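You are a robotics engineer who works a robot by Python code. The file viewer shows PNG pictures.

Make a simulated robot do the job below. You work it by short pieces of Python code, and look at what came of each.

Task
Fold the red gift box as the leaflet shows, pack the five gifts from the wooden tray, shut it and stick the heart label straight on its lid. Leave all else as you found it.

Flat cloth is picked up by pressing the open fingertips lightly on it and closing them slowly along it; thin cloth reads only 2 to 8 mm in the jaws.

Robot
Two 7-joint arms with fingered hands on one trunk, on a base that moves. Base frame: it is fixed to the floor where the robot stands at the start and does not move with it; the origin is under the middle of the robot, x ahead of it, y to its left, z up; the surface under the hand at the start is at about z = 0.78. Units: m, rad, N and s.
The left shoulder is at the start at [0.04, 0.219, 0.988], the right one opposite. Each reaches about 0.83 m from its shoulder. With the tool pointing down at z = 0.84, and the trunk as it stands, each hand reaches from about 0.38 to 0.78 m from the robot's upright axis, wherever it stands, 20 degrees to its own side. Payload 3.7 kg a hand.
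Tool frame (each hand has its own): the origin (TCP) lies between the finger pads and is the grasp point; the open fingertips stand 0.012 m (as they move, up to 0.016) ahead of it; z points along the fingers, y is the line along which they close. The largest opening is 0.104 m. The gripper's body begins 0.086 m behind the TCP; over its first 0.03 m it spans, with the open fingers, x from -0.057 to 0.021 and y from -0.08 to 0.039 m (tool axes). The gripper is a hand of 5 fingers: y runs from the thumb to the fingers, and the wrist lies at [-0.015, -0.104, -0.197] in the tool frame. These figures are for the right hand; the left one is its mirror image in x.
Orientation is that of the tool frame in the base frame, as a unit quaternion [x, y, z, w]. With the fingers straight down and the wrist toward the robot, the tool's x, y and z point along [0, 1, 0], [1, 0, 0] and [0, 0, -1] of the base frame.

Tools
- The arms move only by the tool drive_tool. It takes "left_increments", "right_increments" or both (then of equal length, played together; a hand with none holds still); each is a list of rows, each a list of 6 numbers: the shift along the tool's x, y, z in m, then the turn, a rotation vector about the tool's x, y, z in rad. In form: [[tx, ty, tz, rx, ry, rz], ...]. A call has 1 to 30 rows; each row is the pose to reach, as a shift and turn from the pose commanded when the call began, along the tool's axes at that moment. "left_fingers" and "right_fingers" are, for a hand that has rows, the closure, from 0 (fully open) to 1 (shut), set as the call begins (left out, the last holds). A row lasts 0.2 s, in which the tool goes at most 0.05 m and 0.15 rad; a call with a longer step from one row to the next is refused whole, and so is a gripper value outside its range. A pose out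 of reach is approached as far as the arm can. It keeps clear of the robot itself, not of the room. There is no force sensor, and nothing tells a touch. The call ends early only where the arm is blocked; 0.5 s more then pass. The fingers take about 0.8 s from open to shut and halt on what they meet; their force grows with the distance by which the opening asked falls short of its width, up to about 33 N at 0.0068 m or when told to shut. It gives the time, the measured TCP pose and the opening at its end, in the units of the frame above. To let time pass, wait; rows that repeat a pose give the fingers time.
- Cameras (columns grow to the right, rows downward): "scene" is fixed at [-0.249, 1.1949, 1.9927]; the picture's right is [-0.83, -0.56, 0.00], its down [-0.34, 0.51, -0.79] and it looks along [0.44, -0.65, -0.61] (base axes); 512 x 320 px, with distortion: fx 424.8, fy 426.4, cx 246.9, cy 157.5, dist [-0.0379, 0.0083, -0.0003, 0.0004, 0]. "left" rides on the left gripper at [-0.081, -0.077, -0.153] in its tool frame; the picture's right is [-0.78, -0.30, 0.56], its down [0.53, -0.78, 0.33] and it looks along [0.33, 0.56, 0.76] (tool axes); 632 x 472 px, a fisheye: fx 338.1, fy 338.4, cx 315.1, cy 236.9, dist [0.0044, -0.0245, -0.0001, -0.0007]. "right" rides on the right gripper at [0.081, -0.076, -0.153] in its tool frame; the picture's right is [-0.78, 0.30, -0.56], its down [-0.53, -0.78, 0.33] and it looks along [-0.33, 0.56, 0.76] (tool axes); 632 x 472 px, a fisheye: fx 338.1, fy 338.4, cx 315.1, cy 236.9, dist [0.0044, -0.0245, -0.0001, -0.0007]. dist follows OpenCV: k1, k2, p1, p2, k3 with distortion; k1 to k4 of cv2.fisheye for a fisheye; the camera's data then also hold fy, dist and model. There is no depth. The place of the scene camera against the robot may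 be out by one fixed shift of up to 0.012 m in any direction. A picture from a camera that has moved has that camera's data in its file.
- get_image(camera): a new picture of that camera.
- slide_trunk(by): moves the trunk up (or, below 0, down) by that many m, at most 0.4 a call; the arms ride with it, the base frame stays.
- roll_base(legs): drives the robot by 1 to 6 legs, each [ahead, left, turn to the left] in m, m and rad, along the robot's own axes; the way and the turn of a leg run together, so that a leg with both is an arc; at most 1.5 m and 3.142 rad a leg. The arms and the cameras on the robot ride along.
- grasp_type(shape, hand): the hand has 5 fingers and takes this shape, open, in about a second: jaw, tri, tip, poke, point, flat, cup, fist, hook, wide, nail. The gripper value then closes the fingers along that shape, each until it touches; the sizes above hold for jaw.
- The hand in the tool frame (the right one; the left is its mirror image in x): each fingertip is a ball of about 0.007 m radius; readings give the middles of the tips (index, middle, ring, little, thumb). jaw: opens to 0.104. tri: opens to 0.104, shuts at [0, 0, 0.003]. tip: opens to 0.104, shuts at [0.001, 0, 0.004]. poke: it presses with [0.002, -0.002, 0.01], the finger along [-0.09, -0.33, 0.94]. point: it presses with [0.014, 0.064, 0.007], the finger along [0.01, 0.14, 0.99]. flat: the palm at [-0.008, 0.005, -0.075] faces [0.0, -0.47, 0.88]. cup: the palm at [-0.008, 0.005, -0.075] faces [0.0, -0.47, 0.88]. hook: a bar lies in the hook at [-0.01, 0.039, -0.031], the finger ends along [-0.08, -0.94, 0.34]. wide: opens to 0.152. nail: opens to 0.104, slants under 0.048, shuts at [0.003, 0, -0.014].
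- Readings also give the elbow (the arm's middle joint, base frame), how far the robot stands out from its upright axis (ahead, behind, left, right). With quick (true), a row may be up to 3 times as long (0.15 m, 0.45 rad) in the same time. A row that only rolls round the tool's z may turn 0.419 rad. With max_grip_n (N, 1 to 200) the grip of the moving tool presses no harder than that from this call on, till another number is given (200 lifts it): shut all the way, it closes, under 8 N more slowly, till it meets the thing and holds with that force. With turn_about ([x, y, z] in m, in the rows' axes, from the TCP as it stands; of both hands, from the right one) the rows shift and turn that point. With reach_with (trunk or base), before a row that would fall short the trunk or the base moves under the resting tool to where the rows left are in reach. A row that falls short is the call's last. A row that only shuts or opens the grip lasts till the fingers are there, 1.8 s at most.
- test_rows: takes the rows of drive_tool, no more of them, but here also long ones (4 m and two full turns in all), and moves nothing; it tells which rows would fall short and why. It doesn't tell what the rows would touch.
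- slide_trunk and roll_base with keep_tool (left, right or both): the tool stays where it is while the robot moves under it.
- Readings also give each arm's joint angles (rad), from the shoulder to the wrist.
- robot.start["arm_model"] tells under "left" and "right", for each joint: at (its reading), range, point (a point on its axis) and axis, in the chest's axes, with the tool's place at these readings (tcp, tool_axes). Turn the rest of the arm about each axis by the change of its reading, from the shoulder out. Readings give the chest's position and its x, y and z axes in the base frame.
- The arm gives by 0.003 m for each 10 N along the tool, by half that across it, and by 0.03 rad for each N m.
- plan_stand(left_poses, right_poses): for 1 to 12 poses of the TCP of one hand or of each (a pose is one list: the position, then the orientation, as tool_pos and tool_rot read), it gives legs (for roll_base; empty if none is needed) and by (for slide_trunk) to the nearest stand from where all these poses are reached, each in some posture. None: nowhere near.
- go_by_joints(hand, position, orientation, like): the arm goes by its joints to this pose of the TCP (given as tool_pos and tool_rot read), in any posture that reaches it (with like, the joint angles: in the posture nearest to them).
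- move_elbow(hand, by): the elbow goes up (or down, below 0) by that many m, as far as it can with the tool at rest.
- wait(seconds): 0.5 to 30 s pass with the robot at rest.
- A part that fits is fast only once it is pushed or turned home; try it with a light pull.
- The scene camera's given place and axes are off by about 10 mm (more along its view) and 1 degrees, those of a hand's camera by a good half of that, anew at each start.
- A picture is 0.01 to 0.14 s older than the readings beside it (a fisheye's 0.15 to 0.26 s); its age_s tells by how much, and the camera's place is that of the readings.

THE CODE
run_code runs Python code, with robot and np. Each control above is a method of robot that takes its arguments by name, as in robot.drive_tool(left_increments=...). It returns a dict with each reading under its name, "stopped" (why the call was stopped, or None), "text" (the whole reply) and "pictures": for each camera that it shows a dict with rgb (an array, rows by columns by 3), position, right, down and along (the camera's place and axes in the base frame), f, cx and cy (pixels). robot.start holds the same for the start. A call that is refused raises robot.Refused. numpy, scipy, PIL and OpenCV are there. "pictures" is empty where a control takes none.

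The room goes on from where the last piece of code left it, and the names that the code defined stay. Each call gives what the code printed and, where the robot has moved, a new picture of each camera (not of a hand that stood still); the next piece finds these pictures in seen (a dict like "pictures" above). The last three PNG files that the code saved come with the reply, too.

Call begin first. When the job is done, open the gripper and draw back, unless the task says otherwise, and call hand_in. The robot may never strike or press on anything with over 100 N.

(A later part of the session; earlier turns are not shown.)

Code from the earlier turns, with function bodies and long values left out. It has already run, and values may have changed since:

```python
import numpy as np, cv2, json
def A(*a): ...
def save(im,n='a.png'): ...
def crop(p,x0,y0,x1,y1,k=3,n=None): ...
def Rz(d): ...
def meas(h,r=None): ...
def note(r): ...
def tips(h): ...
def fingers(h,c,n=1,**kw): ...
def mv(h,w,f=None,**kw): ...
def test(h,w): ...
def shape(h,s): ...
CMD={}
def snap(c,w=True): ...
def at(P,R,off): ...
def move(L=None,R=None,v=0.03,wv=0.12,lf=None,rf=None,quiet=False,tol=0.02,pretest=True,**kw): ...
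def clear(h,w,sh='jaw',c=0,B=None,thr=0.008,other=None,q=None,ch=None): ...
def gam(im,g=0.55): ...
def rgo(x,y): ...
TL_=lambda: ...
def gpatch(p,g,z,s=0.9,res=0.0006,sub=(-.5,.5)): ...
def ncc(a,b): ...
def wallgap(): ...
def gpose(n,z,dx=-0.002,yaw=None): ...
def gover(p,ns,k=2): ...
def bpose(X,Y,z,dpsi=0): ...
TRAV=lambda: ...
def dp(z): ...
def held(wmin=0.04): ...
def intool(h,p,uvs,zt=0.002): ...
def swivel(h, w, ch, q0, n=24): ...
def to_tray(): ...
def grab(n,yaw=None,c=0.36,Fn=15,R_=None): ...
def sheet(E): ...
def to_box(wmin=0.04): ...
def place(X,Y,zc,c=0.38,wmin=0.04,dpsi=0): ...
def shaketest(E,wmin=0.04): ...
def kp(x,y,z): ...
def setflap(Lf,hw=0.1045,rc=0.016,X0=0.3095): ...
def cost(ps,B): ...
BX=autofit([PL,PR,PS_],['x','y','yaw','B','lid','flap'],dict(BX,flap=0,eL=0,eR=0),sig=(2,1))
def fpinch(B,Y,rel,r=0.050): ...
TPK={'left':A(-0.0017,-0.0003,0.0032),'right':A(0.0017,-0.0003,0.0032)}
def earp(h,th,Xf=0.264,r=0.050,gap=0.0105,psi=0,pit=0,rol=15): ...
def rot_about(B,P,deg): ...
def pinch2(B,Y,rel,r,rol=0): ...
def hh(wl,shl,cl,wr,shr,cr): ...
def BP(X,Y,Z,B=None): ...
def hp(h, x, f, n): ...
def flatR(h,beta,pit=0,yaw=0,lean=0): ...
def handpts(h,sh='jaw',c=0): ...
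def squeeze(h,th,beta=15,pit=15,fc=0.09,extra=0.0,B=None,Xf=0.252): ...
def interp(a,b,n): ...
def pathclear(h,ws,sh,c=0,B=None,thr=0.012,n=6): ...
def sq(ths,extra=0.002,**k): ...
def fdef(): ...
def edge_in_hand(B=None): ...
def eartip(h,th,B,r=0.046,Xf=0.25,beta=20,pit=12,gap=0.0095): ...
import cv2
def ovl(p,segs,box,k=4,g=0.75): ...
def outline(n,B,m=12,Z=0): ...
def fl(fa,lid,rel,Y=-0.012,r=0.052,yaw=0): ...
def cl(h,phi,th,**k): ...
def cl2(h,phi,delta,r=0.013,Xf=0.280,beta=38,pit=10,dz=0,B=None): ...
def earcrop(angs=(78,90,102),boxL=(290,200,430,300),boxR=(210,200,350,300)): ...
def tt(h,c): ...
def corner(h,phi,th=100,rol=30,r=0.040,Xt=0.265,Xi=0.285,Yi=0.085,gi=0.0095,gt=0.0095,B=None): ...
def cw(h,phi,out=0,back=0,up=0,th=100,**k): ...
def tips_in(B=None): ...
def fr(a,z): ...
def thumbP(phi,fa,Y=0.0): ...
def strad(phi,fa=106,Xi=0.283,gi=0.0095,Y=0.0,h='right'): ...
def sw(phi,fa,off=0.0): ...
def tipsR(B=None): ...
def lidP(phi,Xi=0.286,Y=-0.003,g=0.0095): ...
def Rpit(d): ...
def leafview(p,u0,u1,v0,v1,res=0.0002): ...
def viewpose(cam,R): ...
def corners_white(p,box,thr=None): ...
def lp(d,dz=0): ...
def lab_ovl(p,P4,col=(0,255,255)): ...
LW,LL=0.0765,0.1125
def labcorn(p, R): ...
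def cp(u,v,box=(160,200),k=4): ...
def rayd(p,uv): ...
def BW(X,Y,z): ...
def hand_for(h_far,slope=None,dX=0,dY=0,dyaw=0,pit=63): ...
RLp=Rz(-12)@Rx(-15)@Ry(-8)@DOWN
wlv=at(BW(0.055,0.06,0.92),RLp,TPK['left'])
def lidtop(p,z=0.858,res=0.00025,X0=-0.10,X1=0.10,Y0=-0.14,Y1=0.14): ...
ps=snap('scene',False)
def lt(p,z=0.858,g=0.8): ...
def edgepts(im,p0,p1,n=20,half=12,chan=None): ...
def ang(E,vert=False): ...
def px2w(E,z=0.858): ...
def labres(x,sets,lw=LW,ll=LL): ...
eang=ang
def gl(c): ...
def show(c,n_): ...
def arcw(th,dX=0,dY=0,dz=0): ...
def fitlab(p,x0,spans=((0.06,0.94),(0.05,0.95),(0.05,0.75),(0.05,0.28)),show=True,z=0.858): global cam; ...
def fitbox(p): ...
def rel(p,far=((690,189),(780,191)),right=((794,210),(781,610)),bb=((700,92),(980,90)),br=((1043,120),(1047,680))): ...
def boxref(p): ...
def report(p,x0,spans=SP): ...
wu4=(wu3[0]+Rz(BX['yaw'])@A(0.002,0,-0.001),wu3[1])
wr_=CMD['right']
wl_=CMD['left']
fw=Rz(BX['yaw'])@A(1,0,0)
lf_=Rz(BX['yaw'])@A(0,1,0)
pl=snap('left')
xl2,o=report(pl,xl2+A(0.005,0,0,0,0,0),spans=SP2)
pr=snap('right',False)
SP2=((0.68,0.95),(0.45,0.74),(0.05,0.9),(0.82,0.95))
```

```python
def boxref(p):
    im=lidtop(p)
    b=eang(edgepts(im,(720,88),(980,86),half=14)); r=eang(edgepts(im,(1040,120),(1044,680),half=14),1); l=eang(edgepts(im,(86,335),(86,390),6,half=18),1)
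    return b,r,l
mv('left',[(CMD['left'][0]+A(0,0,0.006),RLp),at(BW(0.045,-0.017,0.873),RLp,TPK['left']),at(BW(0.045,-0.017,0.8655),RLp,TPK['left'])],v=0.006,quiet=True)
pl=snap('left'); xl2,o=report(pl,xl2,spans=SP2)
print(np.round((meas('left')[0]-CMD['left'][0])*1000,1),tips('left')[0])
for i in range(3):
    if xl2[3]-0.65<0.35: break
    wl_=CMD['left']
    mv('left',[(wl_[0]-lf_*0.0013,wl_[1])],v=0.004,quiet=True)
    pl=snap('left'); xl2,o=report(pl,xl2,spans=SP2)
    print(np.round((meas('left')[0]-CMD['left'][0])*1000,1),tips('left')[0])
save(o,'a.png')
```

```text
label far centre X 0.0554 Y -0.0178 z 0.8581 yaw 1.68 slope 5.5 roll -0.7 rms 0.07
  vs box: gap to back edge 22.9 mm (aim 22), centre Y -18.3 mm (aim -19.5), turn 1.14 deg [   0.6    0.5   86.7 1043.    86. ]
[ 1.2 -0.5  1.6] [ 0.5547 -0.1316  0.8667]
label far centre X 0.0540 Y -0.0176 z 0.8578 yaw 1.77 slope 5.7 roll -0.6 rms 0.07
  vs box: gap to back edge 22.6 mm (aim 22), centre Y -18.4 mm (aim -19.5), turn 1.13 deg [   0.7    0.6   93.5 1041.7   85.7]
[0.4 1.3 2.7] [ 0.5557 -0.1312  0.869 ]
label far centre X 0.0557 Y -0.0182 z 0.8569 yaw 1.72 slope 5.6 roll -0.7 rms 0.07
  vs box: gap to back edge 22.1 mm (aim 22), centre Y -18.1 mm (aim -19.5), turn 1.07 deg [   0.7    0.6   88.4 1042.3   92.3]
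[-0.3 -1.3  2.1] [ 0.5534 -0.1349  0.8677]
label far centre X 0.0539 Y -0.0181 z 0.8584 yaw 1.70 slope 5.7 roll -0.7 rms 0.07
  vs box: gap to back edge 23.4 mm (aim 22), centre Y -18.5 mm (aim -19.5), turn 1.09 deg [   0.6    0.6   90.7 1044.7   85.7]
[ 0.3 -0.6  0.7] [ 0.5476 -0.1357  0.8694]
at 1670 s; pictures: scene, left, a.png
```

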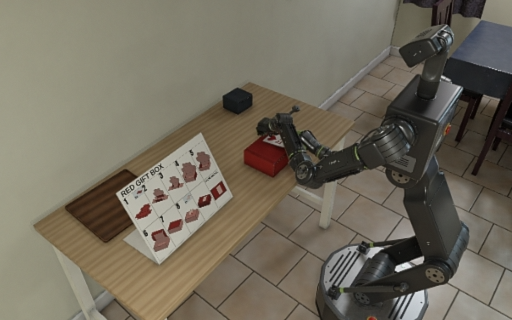

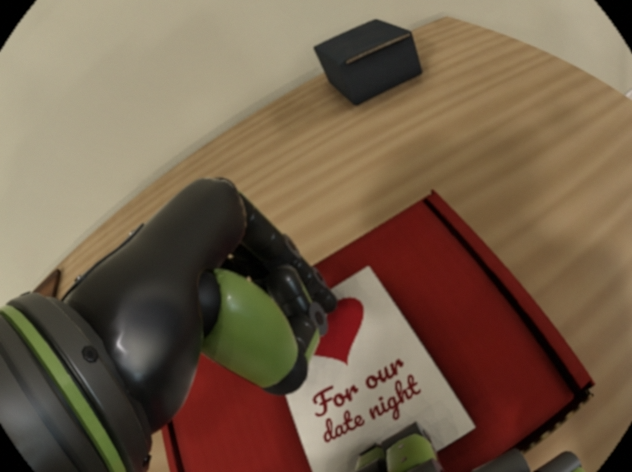

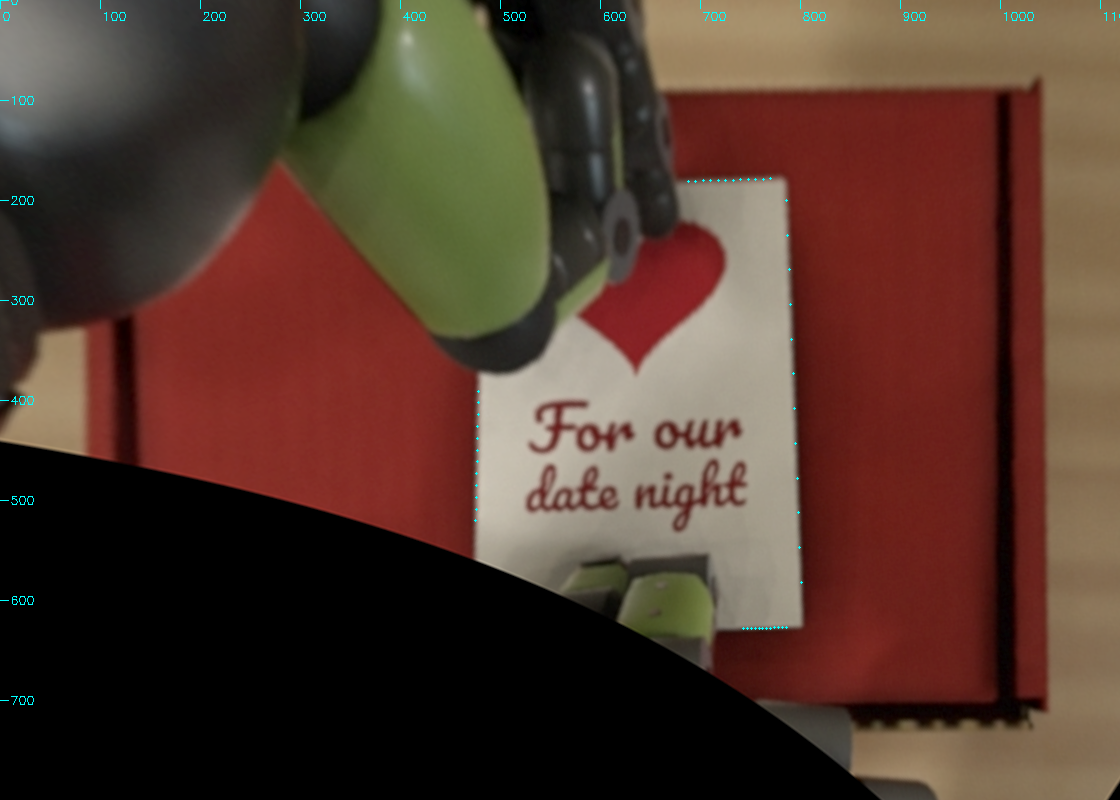

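```python
mv('left',[(CMD['left'][0]+A(0,0,0.007),RLp)],v=0.006,quiet=True)
pl=snap('left'); xl2,o=report(pl,xl2,spans=SP2)
for i in range(3):
    e=xl2[3]-0.62
    if abs(e)<0.3: break
    wr_=CMD['right']
    mv('right',[(wr_[0]+lf_*np.clip(e*0.0018,-0.002,0.002),wr_[1])],v=0.004,quiet=True)
    pl=snap('left'); xl2,o=report(pl,xl2,spans=SP2)
save(o,'a.png')
```

```text
label far centre X 0.0560 Y -0.0170 z 0.8577 yaw 1.73 slope 5.6 roll -0.6 rms 0.07
  vs box: gap to back edge 23.0 mm (aim 22), centre Y -18.3 mm (aim -19.5), turn 1.16 deg [   0.6    0.5   84.1 1038.6   84.2]
label far centre X 0.0562 Y -0.0170 z 0.8576 yaw 1.26 slope 5.4 roll -0.5 rms 0.07
  vs box: gap to back edge 22.7 mm (aim 22), centre Y -17.9 mm (aim -19.5), turn 0.71 deg [   0.6    0.5   84.3 1038.4   84.2]
label far centre X 0.0567 Y -0.0169 z 0.8577 yaw 0.72 slope 5.5 roll -0.7 rms 0.07
  vs box: gap to back edge 22.4 mm (aim 22), centre Y -17.4 mm (aim -19.5), turn 0.16 deg [   0.6    0.5   83.9 1038.2   83.6]
at 1673 s; pictures: scene, right, left, a.png
```

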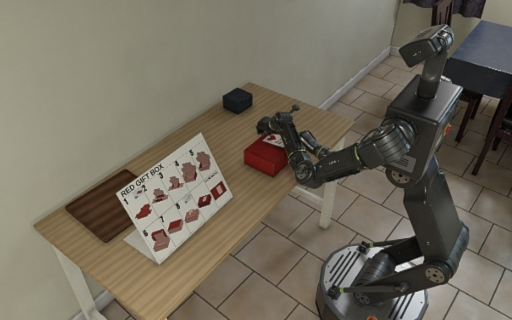

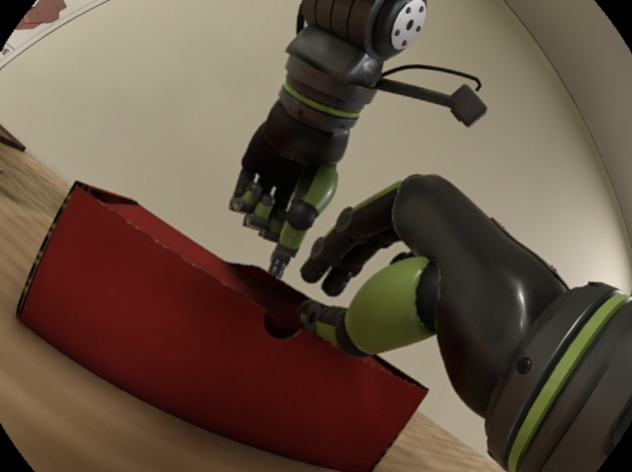

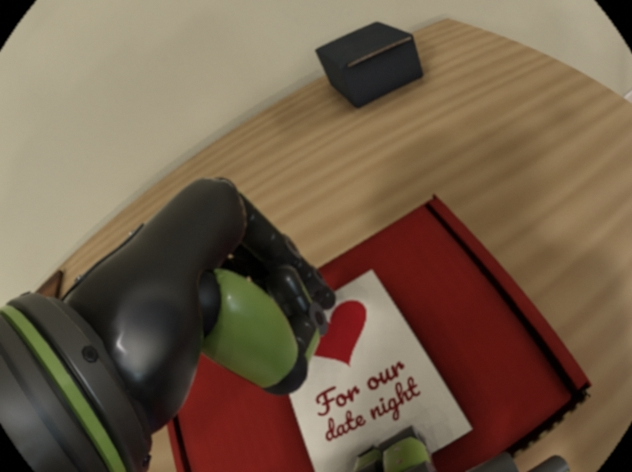

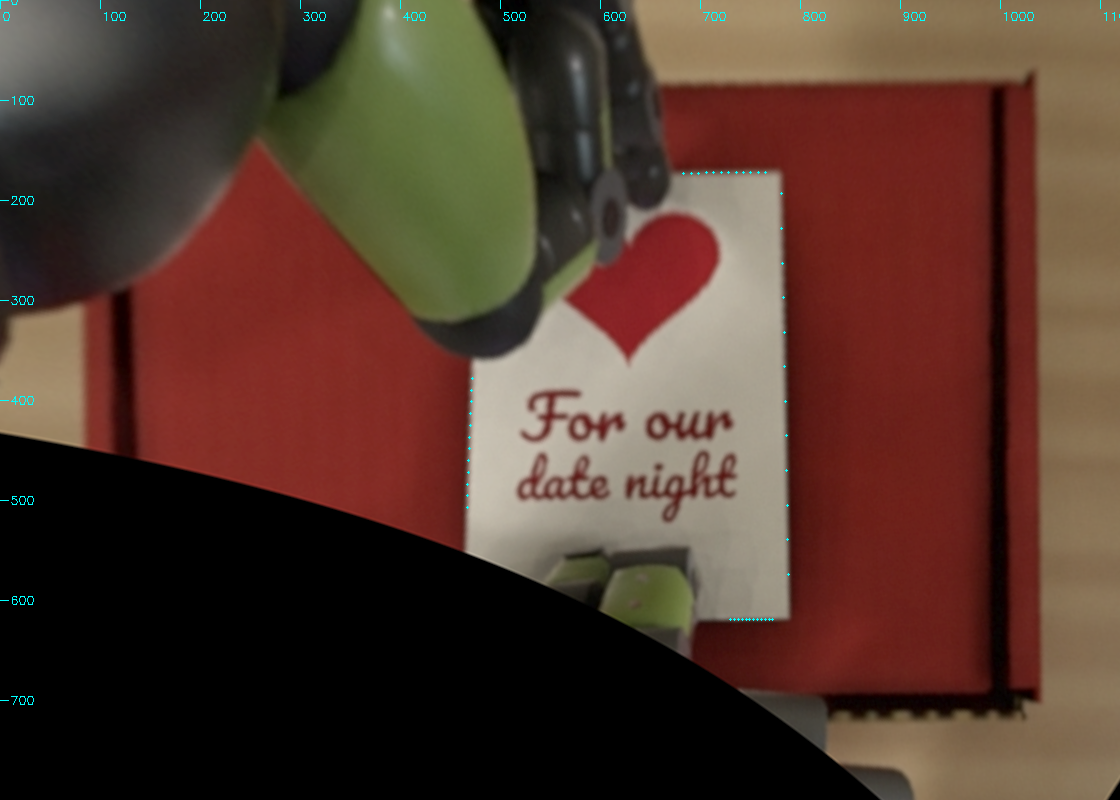

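```python
mv('left',[at(BW(0.046,-0.017,0.872),RLp,TPK['left']),at(BW(0.046,-0.017,0.865),RLp,TPK['left'])],v=0.005,quiet=True)
pl=snap('left'); xl2,o=report(pl,xl2,spans=SP2)
print(np.round((meas('left')[0]-CMD['left'][0])*1000,1),tips('left')[0])
wr0=CMD['right']
if abs(xl2[3]-0.6)<0.7:
  for dx in (-0.003,-0.007,-0.015):
    mv('right',[(wr0[0]+fw*dx,wr0[1])],v=0.005,quiet=True)
    pl=snap('left'); xl2,o=report(pl,xl2,spans=SP2)
    print(dx,np.round((meas('left')[0]-CMD['left'][0])*1000,1),tips('left')[0])
pr=snap('right',False)
save(o,'a.png'); save(ovl(pr,[],(180,200,400,400),k=5),'b.png')
```

```text
label far centre X 0.0538 Y -0.0177 z 0.8584 yaw 0.79 slope 5.4 roll -0.7 rms 0.07
  vs box: gap to back edge 23.0 mm (aim 22), centre Y -17.6 mm (aim -19.5), turn 0.16 deg [   0.7    0.6   92.6 1042.8   84.2]
[0.8 0.4 1.5] [ 0.5531 -0.1311  0.8681]
label far centre X 0.0545 Y -0.0176 z 0.8583 yaw 0.78 slope 3.9 roll -0.8 rms 0.07
  vs box: gap to back edge 22.6 mm (aim 22), centre Y -17.3 mm (aim -19.5), turn 0.11 deg [   0.8    0.6   91.8 1042.8   85.6]
-0.003 [0.6 0.5 1.9] [ 0.5573 -0.1308  0.8667]
label far centre X 0.0553 Y -0.0184 z 0.8585 yaw 0.57 slope -3.4 roll -2.0 rms 0.08
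  vs box: gap to back edge 22.9 mm (aim 22), centre Y -17.1 mm (aim -19.5), turn 0.06 deg [   0.6    0.4   86.9 1045.6   89.4]
-0.007 [-0.3 -0.1  2.6] [ 0.5565 -0.1316  0.8678]
label far centre X 0.0551 Y -0.0180 z 0.8585 yaw 0.61 slope -3.5 roll -1.9 rms 0.08
  vs box: gap to back edge 22.9 mm (aim 22), centre Y -17.2 mm (aim -19.5), turn 0.09 deg [   0.6    0.5   87.8 1044.1   87. ]
-0.015 [ 0.  -0.1  2.5] [ 0.5563 -0.1308  0.8677]
at 1678 s; pictures: scene, right, left, a.png, b.png
```

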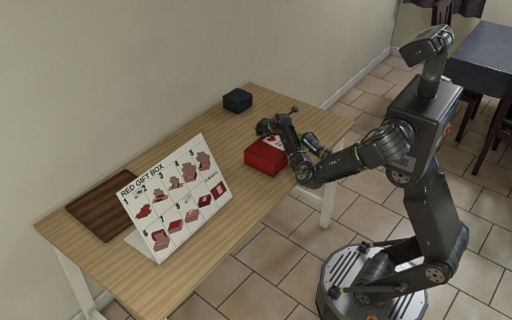

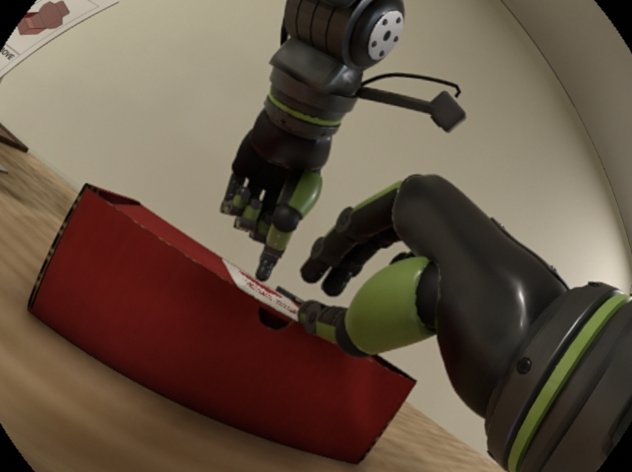

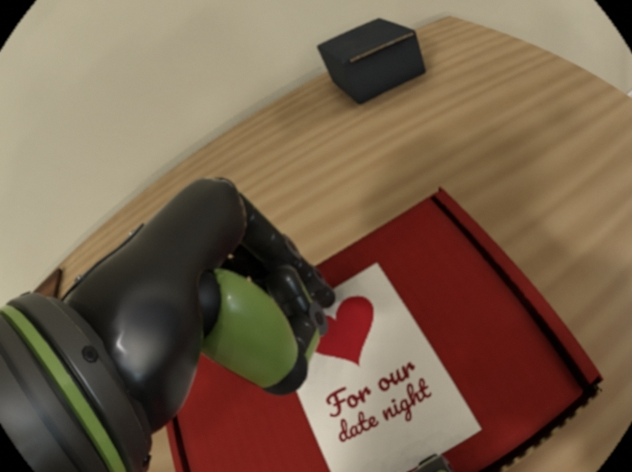

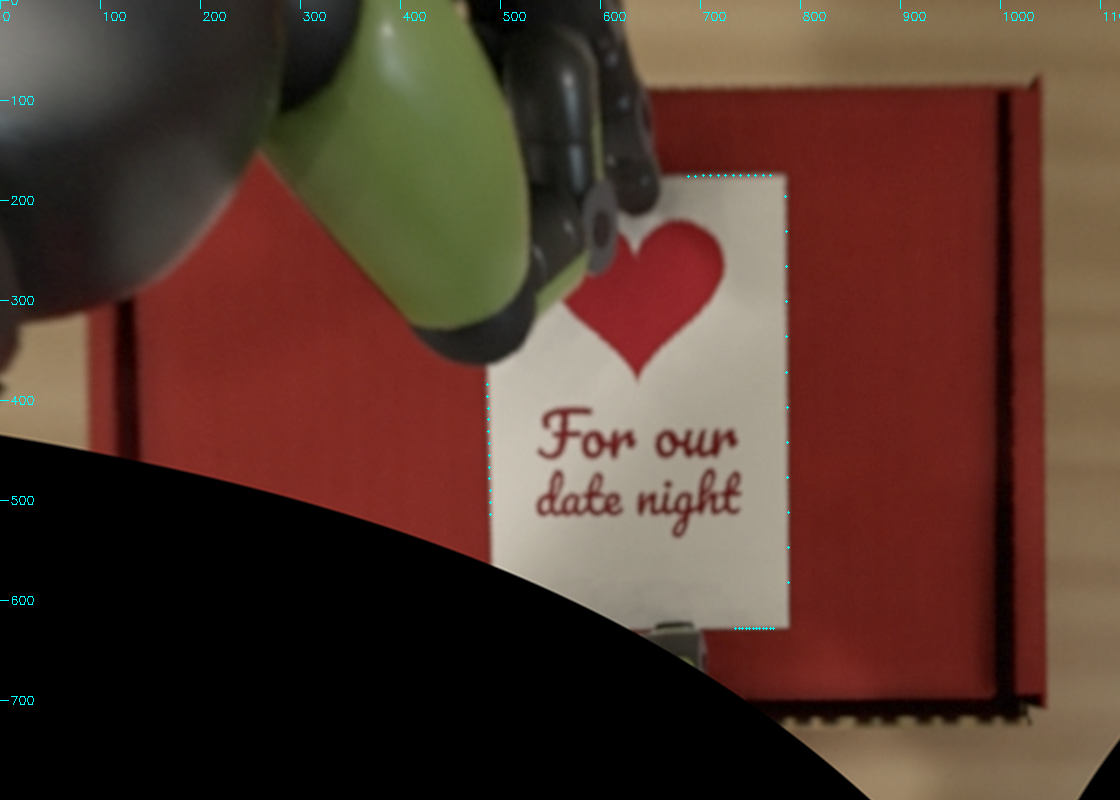

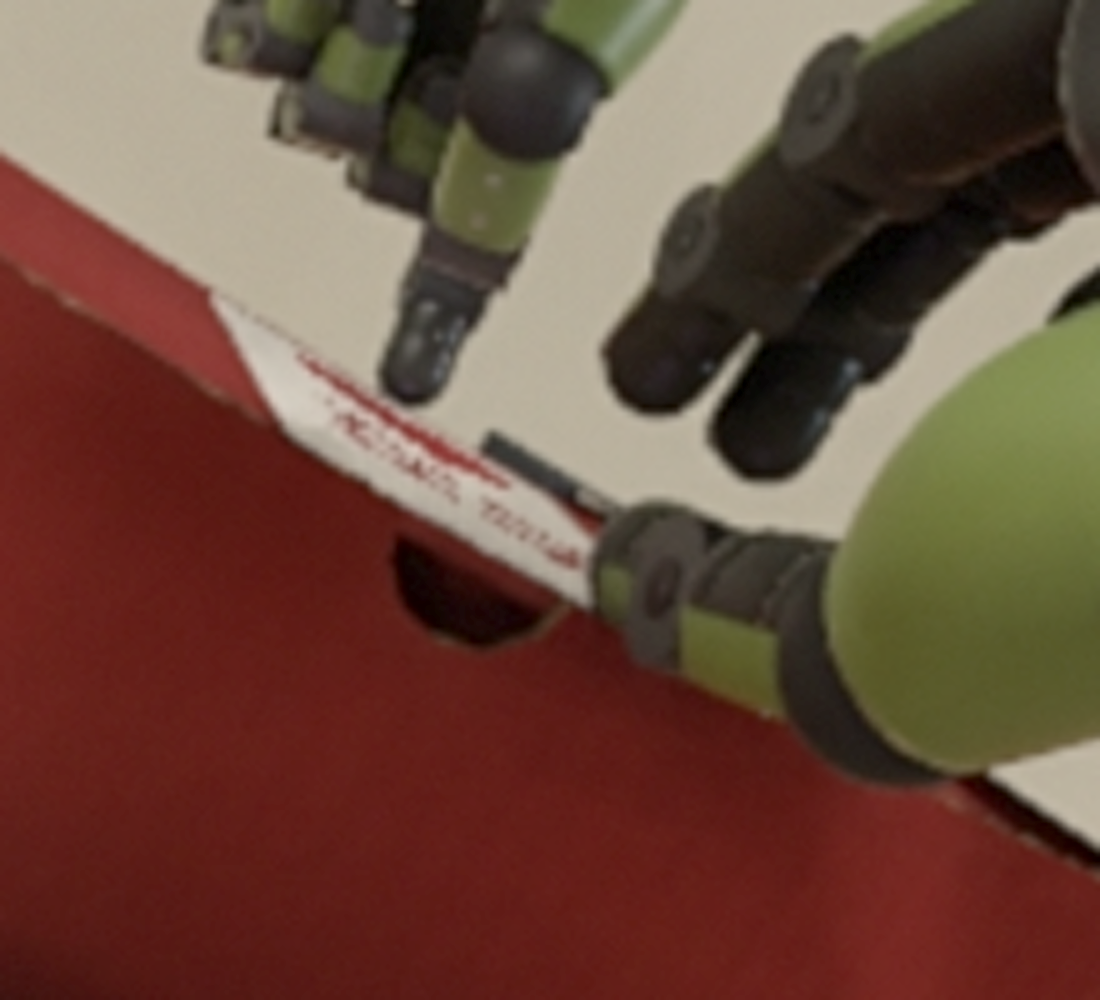

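```python
wr0=CMD['right']
ws=[(wr0[0]-fw*0.02,wr0[1]),(wr0[0]-fw*0.03+A(0,-0.03,0.02),wr0[1]),(wr0[0]-fw*0.035+A(0,-0.09,0.035),wr0[1])]
print(test('right',ws)); pc=pathclear('right',ws,'tri',0.92,thr=0.003); print(pc)
mv('right',ws,v=0.03)
def press(X,Y,zs=(0.866,0.863,0.861),lim=0.004,hold=1.0,verbose=True):
    up=at(BW(X,Y,0.876),RLp,TPK['left'])
    c=CMD['left']
    mv('left',[(A(c[0][0],c[0][1],up[0][2]),RLp),up],v=0.03,quiet=True)
    out=[]
    for z in zs:
        mv('left',[at(BW(X,Y,z),RLp,TPK['left'])],v=0.01,quiet=True)
        e=meas('left')[0]-CMD['left'][0]; out.append((z,round(e[2]*1000,1),round(tips('left')[0][2],4)))
        if e[2]>lim: break
    note(robot.wait(seconds=hold))
    if verbose: print(X,Y,[tuple(map(float,o_)) for o_ in out], np.round((meas('left')[0]-CMD['left'][0])*1000,1))
press(0.0,-0.0175,zs=(0.866,0.863,0.861,0.859))
pl=snap('left'); pr=snap('right',False)
save(lt(pl),'a.png')
```

```text
every row is in reach
right fingertips at the last pose, as now bent (base frame): [[0.409, -0.206, 0.922], [0.408, -0.224, 0.922], [0.346, -0.237, 0.933], [0.339, -0.248, 0.935], [0.397, -0.215, 0.902]]
[]
right pos [ 0.4    -0.2154  0.913 ] err mm [ 0.2 -1.8 -0.8] ang [ 0.1 -0.2  0.1] w 0.0095 q [ 0.04  0.36 -0.88  1.89  1.66  0.93 -1.52] el [-0.02 -0.44  0.91]
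0.0 -0.0175 [(0.866, 0.1, 0.8665), (0.863, 3.1, 0.8665), (0.861, 4.9, 0.8665)] [ 0.4 -0.7  4.3]
at 1684 s; pictures: scene, right, left, a.png
```

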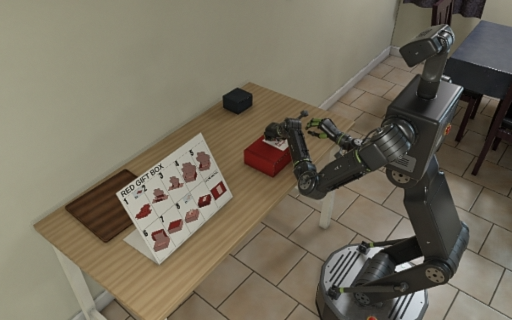

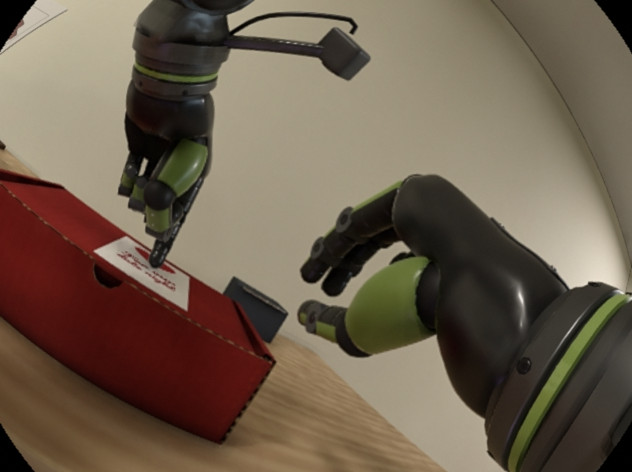

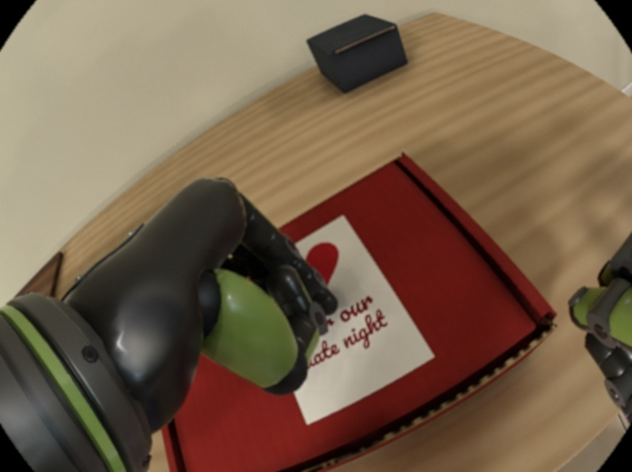

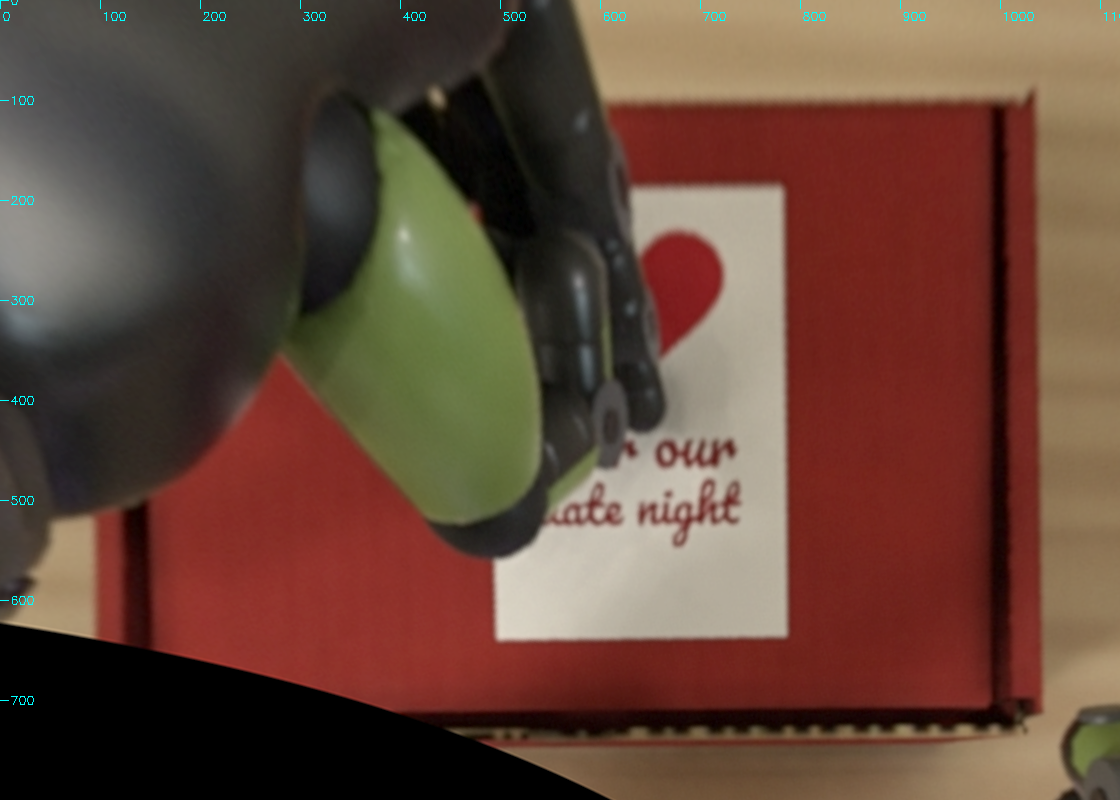

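```python
pts=[(0.043,-0.043),(0.043,0.008),(0.0,0.008),(-0.042,0.008),(-0.042,-0.0175),(-0.042,-0.043),(0.0,-0.043),(0.025,-0.0175)]
ws=[at(BW(X,Y,0.861),RLp,TPK['left']) for X,Y in pts]
print(test('left',ws)[:200] if test('left',ws) else '')
hs=[round(float(hh(w_,'poke',0,CMD['right'],'tri',0.92)),3) for w_ in ws]; print(hs)
print([clear('left',w_,'poke',0,thr=0.01) for w_ in ws])
if min(hs)>0.02:
    for X,Y in pts: press(X,Y,zs=(0.866,0.8635,0.862,0.8605),lim=0.0028,hold=0.6)
    c=CMD['left']; mv('left',[(c[0]+A(0,0,0.02),RLp),wlv],v=0.04)
pl=snap('left'); save(lt(pl),'a.png')
```

```text
every row is in reach
left fingertips at the last pose, as now bent (base frame): [[0.526, -0.13, 0.864], [0.528, -0.105, 0.906], [0.528, -0.087, 0.909], [0.529, -0.074, 0.912], [0.527, -0.121, 0.904]
[0.066, 0.094, 0.078, 0.067, 0.047, 0.031, 0.047, 0.071]
['i-lid:-7', 'i-lid:-7', 'i-lid:-6', 'i-lid:-6', 'i-lid:-6', 'i-lid:-6', 'i-lid:-6', 'i-lid:-7']
0.043 -0.043 [(0.866, 0.6, 0.8668), (0.8635, 2.9, 0.8658)] [ 0.3 -1.9  2.6]
0.043 0.008 [(0.866, 1.1, 0.8675), (0.8635, 3.4, 0.8673)] [ 0.8 -1.4  3.5]
0.0 0.008 [(0.866, 0.7, 0.8676), (0.8635, 2.7, 0.8671), (0.862, 4.0, 0.8663)] [ 0.  -0.3  3.9]
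-0.042 0.008 [(0.866, 0.5, 0.8676), (0.8635, 0.7, 0.8653), (0.862, 0.2, 0.8633), (0.8605, 1.6, 0.8632)] [-1.   0.   2.2]
-0.042 -0.0175 [(0.866, 0.2, 0.8659), (0.8635, 0.6, 0.8638), (0.862, 1.6, 0.8638), (0.8605, 3.2, 0.8639)] [ 0.6 -0.   3.5]
-0.042 -0.043 [(0.866, 0.3, 0.8677), (0.8635, 1.2, 0.8655), (0.862, 1.4, 0.8639), (0.8605, 2.9, 0.8639)] [ 1.6 -1.   3. ]
0.0 -0.043 [(0.866, 1.3, 0.8682), (0.8635, 1.7, 0.8657), (0.862, 3.2, 0.8651)] [ 1.9 -0.3  1.4]
0.025 -0.0175 [(0.866, 0.2, 0.8664), (0.8635, 1.7, 0.8666), (0.862, 3.3, 0.8652)] [1.5 0.6 3.8]
left pos [ 0.5688 -0.0509  0.9232] err mm [ 1.4 -0.1  0.5] ang [-0.1 -0.1 -0. ] w 0.0002 q [ 0.83  0.39 -0.71  1.42  0.64 -1.06  0.55] el [0.21 0.19 1.02]
at 1717 s; pictures: scene, left, a.png
```

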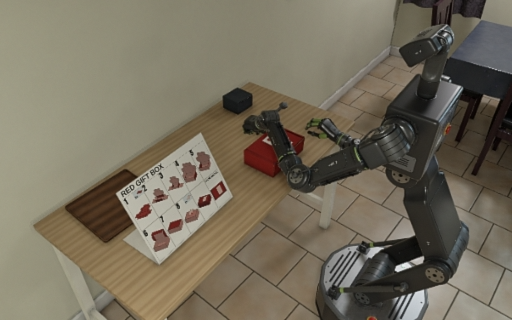

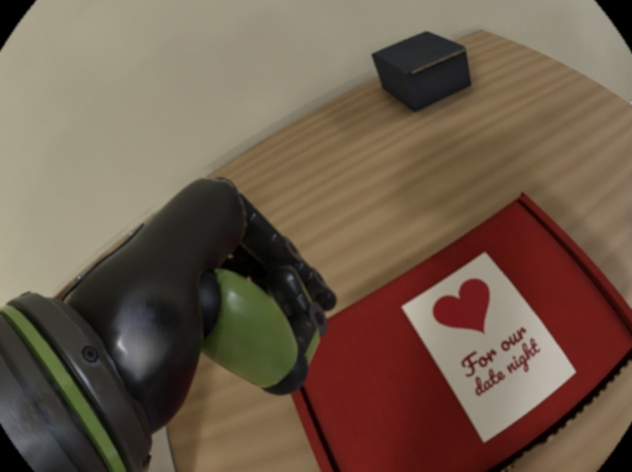

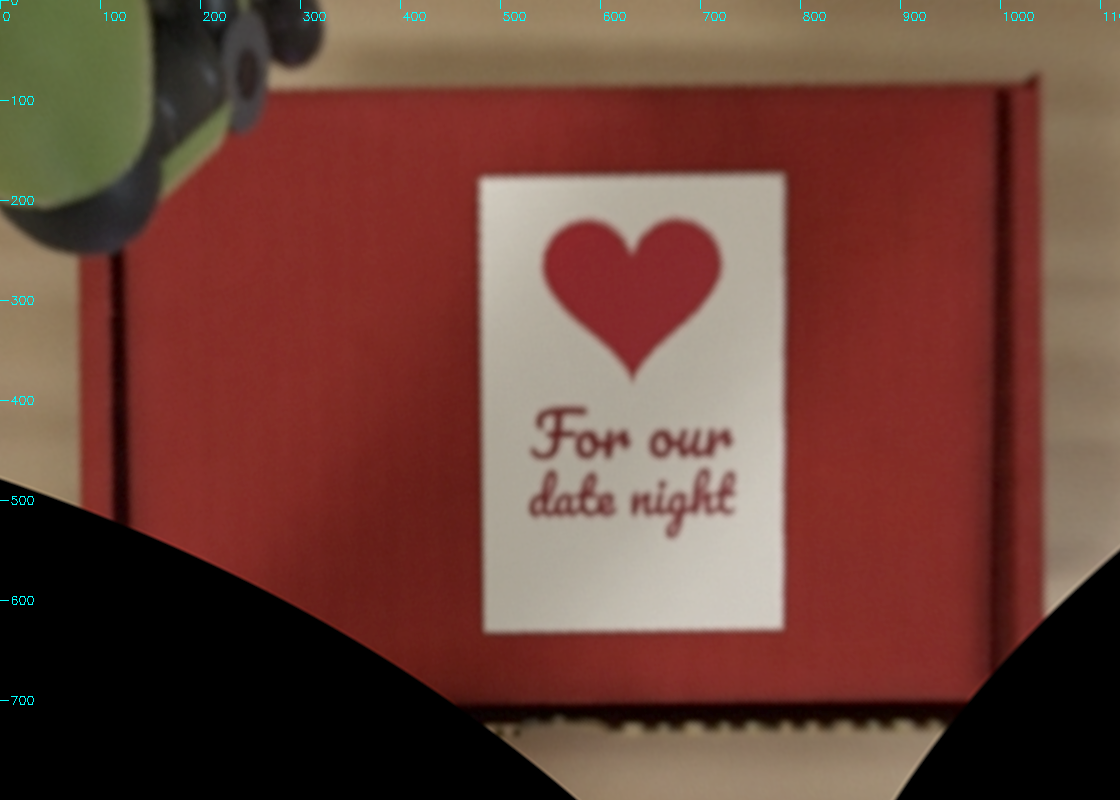

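```python
def stroke(Y,d=0.0027):
    W=lambda X,z: at(BW(X,Y,z),RLp,TPK['left'])
    c=CMD['left']; up=W(-0.047,0.876)
    mv('left',[(A(c[0][0],c[0][1],max(c[0][2],up[0][2])),RLp),up],v=0.04,quiet=True)
    mv('left',[W(-0.047,0.8638-d)],v=0.012,quiet=True)
    e0=(meas('left')[0]-CMD['left'][0])[2]
    mv('left',[W(0.050,0.867-d)],v=0.03,quiet=True)
    print(Y,round(e0*1000,1),np.round((meas('left')[0]-CMD['left'][0])*1000,1))
    mv('left',[W(0.050,0.878)],v=0.02,quiet=True)
def topcheck():
    mv('left',[wlv],v=0.05,quiet=True)
    p=snap('left'); x,o=fitlab(p,[0.056,-0.018,0.858,0.5,-1,0],spans=((0.06,0.94),(0.05,0.95),(0.05,0.95),(0.05,0.95)))
    im=lidtop(p)
    b=eang(edgepts(im,(300,91),(980,85),40,half=16)); l=eang(edgepts(im,(80,275),(81,480),half=16),1); r=eang(edgepts(im,(1041,110),(1045,590),half=16),1)
    print('box',np.round([b[0],l[0],r[0],b[1],l[1],r[1]],2),'gap %.1f'%((0.10-b[1]*0.00025-x[0])*1000),'Y %.1f'%((x[1]-LL/2*np.sin(np.radians(x[3]))-(0.14-(l[1]+r[1])/2*0.00025))*1000))
    return o
topcheck()
stroke(-0.0175)
save(topcheck(),'a.png')
```

```text
label far centre X 0.0547 Y -0.0173 z 0.8611 yaw 0.95 slope -3.2 roll 2.2 rms 0.19
box [   0.48    0.49    0.47   85.29   78.74 1041.73] gap 24.0 Y -18.2
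-0.0175 0.9 [0.7 0.1 3.5]
label far centre X 0.0548 Y -0.0188 z 0.8596 yaw 0.98 slope -3.2 roll 2.3 rms 0.19
box [   0.49    0.52    0.49   88.03   86.71 1043.31] gap 23.1 Y -18.5
at 1724 s; pictures: scene, a.png
```

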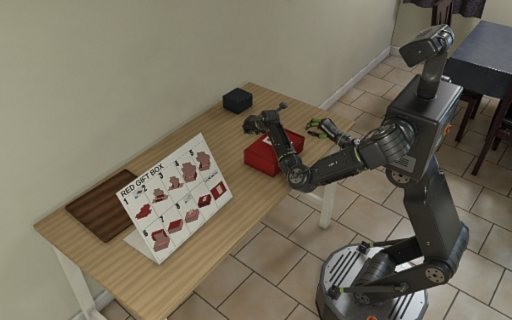

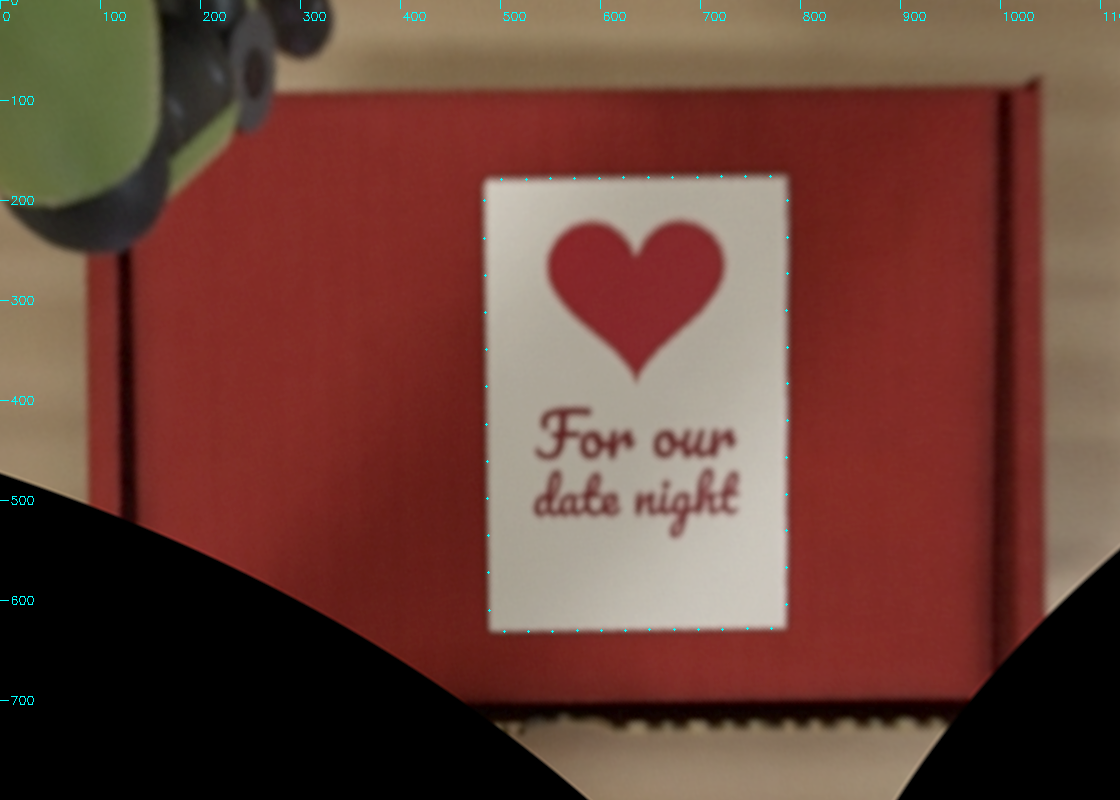

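```python
for Y in (0.013,-0.002,-0.033,-0.048): stroke(Y,d=0.003)
save(topcheck(),'a.png')
pr=snap('right',False); save(gam(pr['rgb']) if False else ovl(pr,[],(0,150,320,460),k=3),'b.png')
```

```text
0.013 3.3 [0.5 0.8 1.8]
-0.002 2.7 [ 2.5 -0.1  2.5]
-0.033 3.5 [-0.5 -1.4  2.5]
-0.048 3.1 [0.2 0.5 1.6]
label far centre X 0.0542 Y -0.0174 z 0.8601 yaw 0.88 slope -3.2 roll 2.2 rms 0.19
box [   0.39    0.39    0.41   89.39   79.96 1039.03] gap 23.4 Y -18.3
at 1742 s; pictures: scene, a.png, b.png
```

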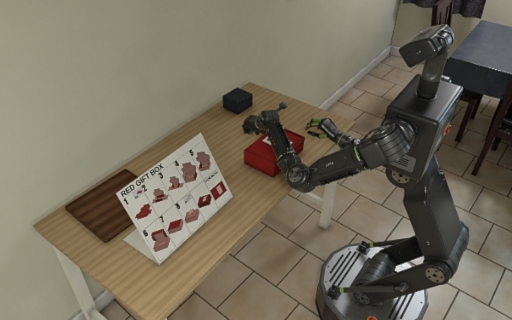

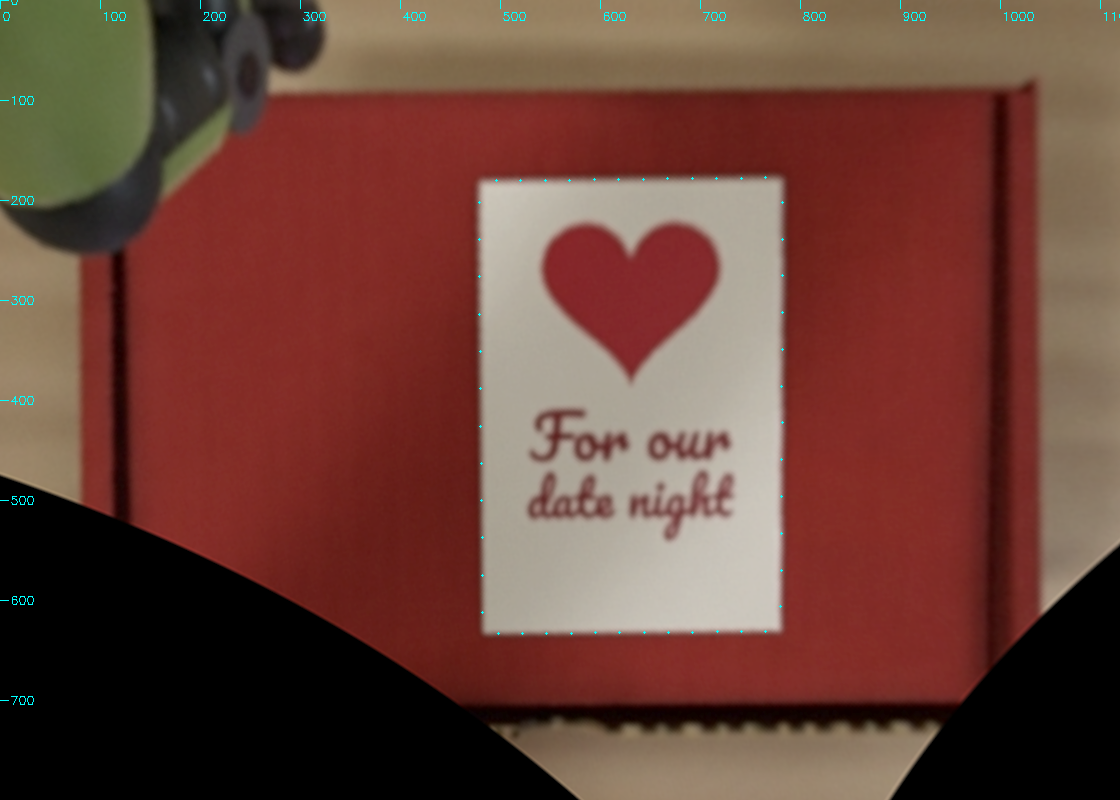

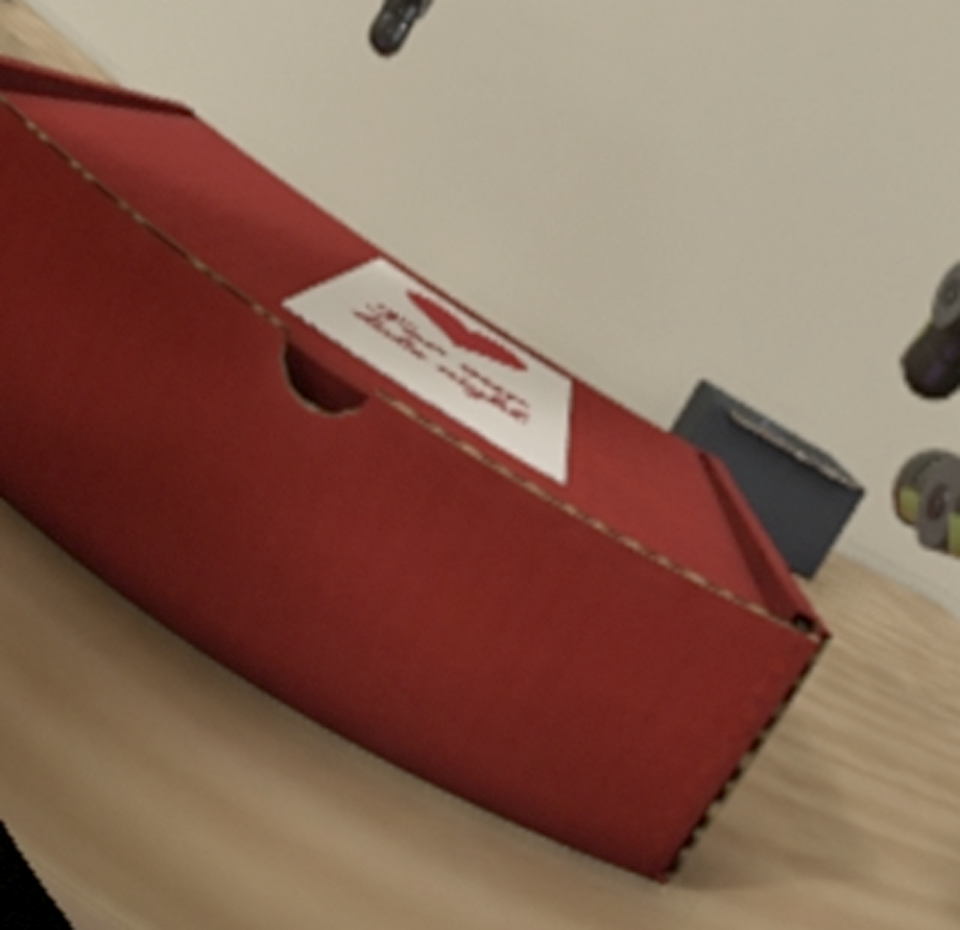

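```python
cl=CMD['left']; cr=CMD['right']
wsL=[(cl[0]+A(0,0,0.06),cl[1]),(A(0.47,0.03,1.03),cl[1])]
wsR=[(cr[0]+A(-0.01,-0.06,0.05),cr[1]),(A(0.39,-0.36,1.02),cr[1])]
print(test('left',wsL)[:120]); print(test('right',wsR)[:120])
print(pathclear('left',wsL,'poke',0,thr=0.02),pathclear('right',wsR,'tri',0.92,thr=0.02))
print(clear('left',wsL[-1],'jaw',0,thr=0.05),clear('right',wsR[-1],'jaw',0,thr=0.05))
```

```text
every row is in reach
left fingertips at the last pose, as now bent (base frame): [[0.47, 0.026, 1.029], [0.465, 0.052, 
every row is in reach
right fingertips at the last pose, as now bent (base frame): [[0.399, -0.353, 1.028], [0.398, -0.3
[] []
m-LEAF:195 r-LEAF:180 l-LEAF:168 palm-LEAF:200
at 1742 s; pictures: scene
```

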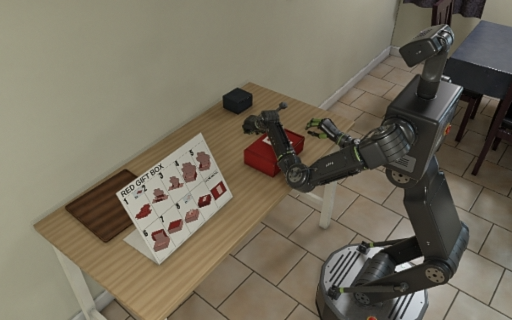

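```python
mv('right',wsR,v=0.07); mv('left',wsL,v=0.07)
fingers('right',0,3,max_grip_n=200); shape('right','jaw'); shape('left','jaw')
note(robot.wait(seconds=10))
ps=snap('scene'); pl=snap('left',False); pr=snap('right',False)
s0=robot.start['pictures']['scene']['rgb']
crop=lambda i: cv2.resize(np.ascontiguousarray(i[60:300,20:380]),None,fx=2.2,fy=2.2,interpolation=cv2.INTER_CUBIC)
save(np.hstack([crop(s0),crop(ps['rgb'])]),'a.png')
save(lt(pl),'b.png')
```

```text
Traceback (most recent call last):
  File "code284", line 1, in <module>
    mv('right',wsR,v=0.07); mv('left',wsL,v=0.07)
    ~~^^^^^^^^^^^^^^^^^^^^
Refused: row 3 steps farther than a row can; nothing moved
at 1742 s; pictures: scene
```

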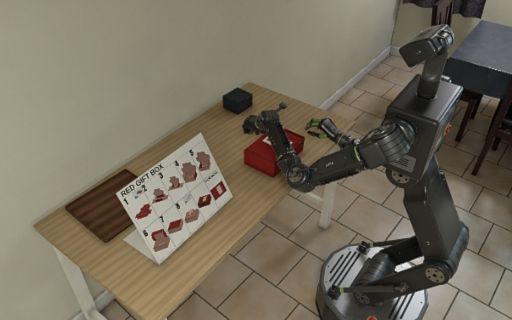

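```python
print(CMD['right'][0],meas('right')[0])
mv('right',wsR,v=0.02); mv('left',wsL,v=0.02)
fingers('right',0,3,max_grip_n=200); shape('right','jaw'); shape('left','jaw')
note(robot.wait(seconds=10))
ps=snap('scene'); pl=snap('left',False); pr=snap('right',False)
s0=robot.start['pictures']['scene']['rgb']
crop=lambda i: cv2.resize(np.ascontiguousarray(i[60:300,20:380]),None,fx=2.2,fy=2.2,interpolation=cv2.INTER_CUBIC)
save(np.hstack([crop(s0),crop(ps['rgb'])]),'a.png')
save(lt(pl),'b.png')
```

```text
[ 0.3998 -0.2136  0.9138] [ 0.399  -0.2152  0.9128]
right pos [ 0.3897 -0.3625  1.0207] err mm [-0.3 -2.5  0.7] ang [ 0.  -0.3  0. ] w 0.0095 q [-0.05  0.84 -0.55  2.31  2.11  0.87 -1.6 ] el [-0.04 -0.57  0.99]
left pos [0.471  0.0297 1.0307] err mm [ 1.  -0.3  0.7] ang [-0.2 -0.1 -0. ] w 0.0002 q [ 0.79  0.74 -0.56  1.95  0.87 -1.34  0.69] el [0.17 0.29 1.06]
right pos [ 0.3897 -0.362   1.0208] err mm [-0.3 -2.   0.8] ang [-0.  -0.3 -0. ] w 0.0984 q [-0.05  0.84 -0.55  2.31  2.11  0.87 -1.6 ] el [-0.04 -0.57  0.99]
at 1765 s; pictures: scene, right, left, a.png, b.png
```

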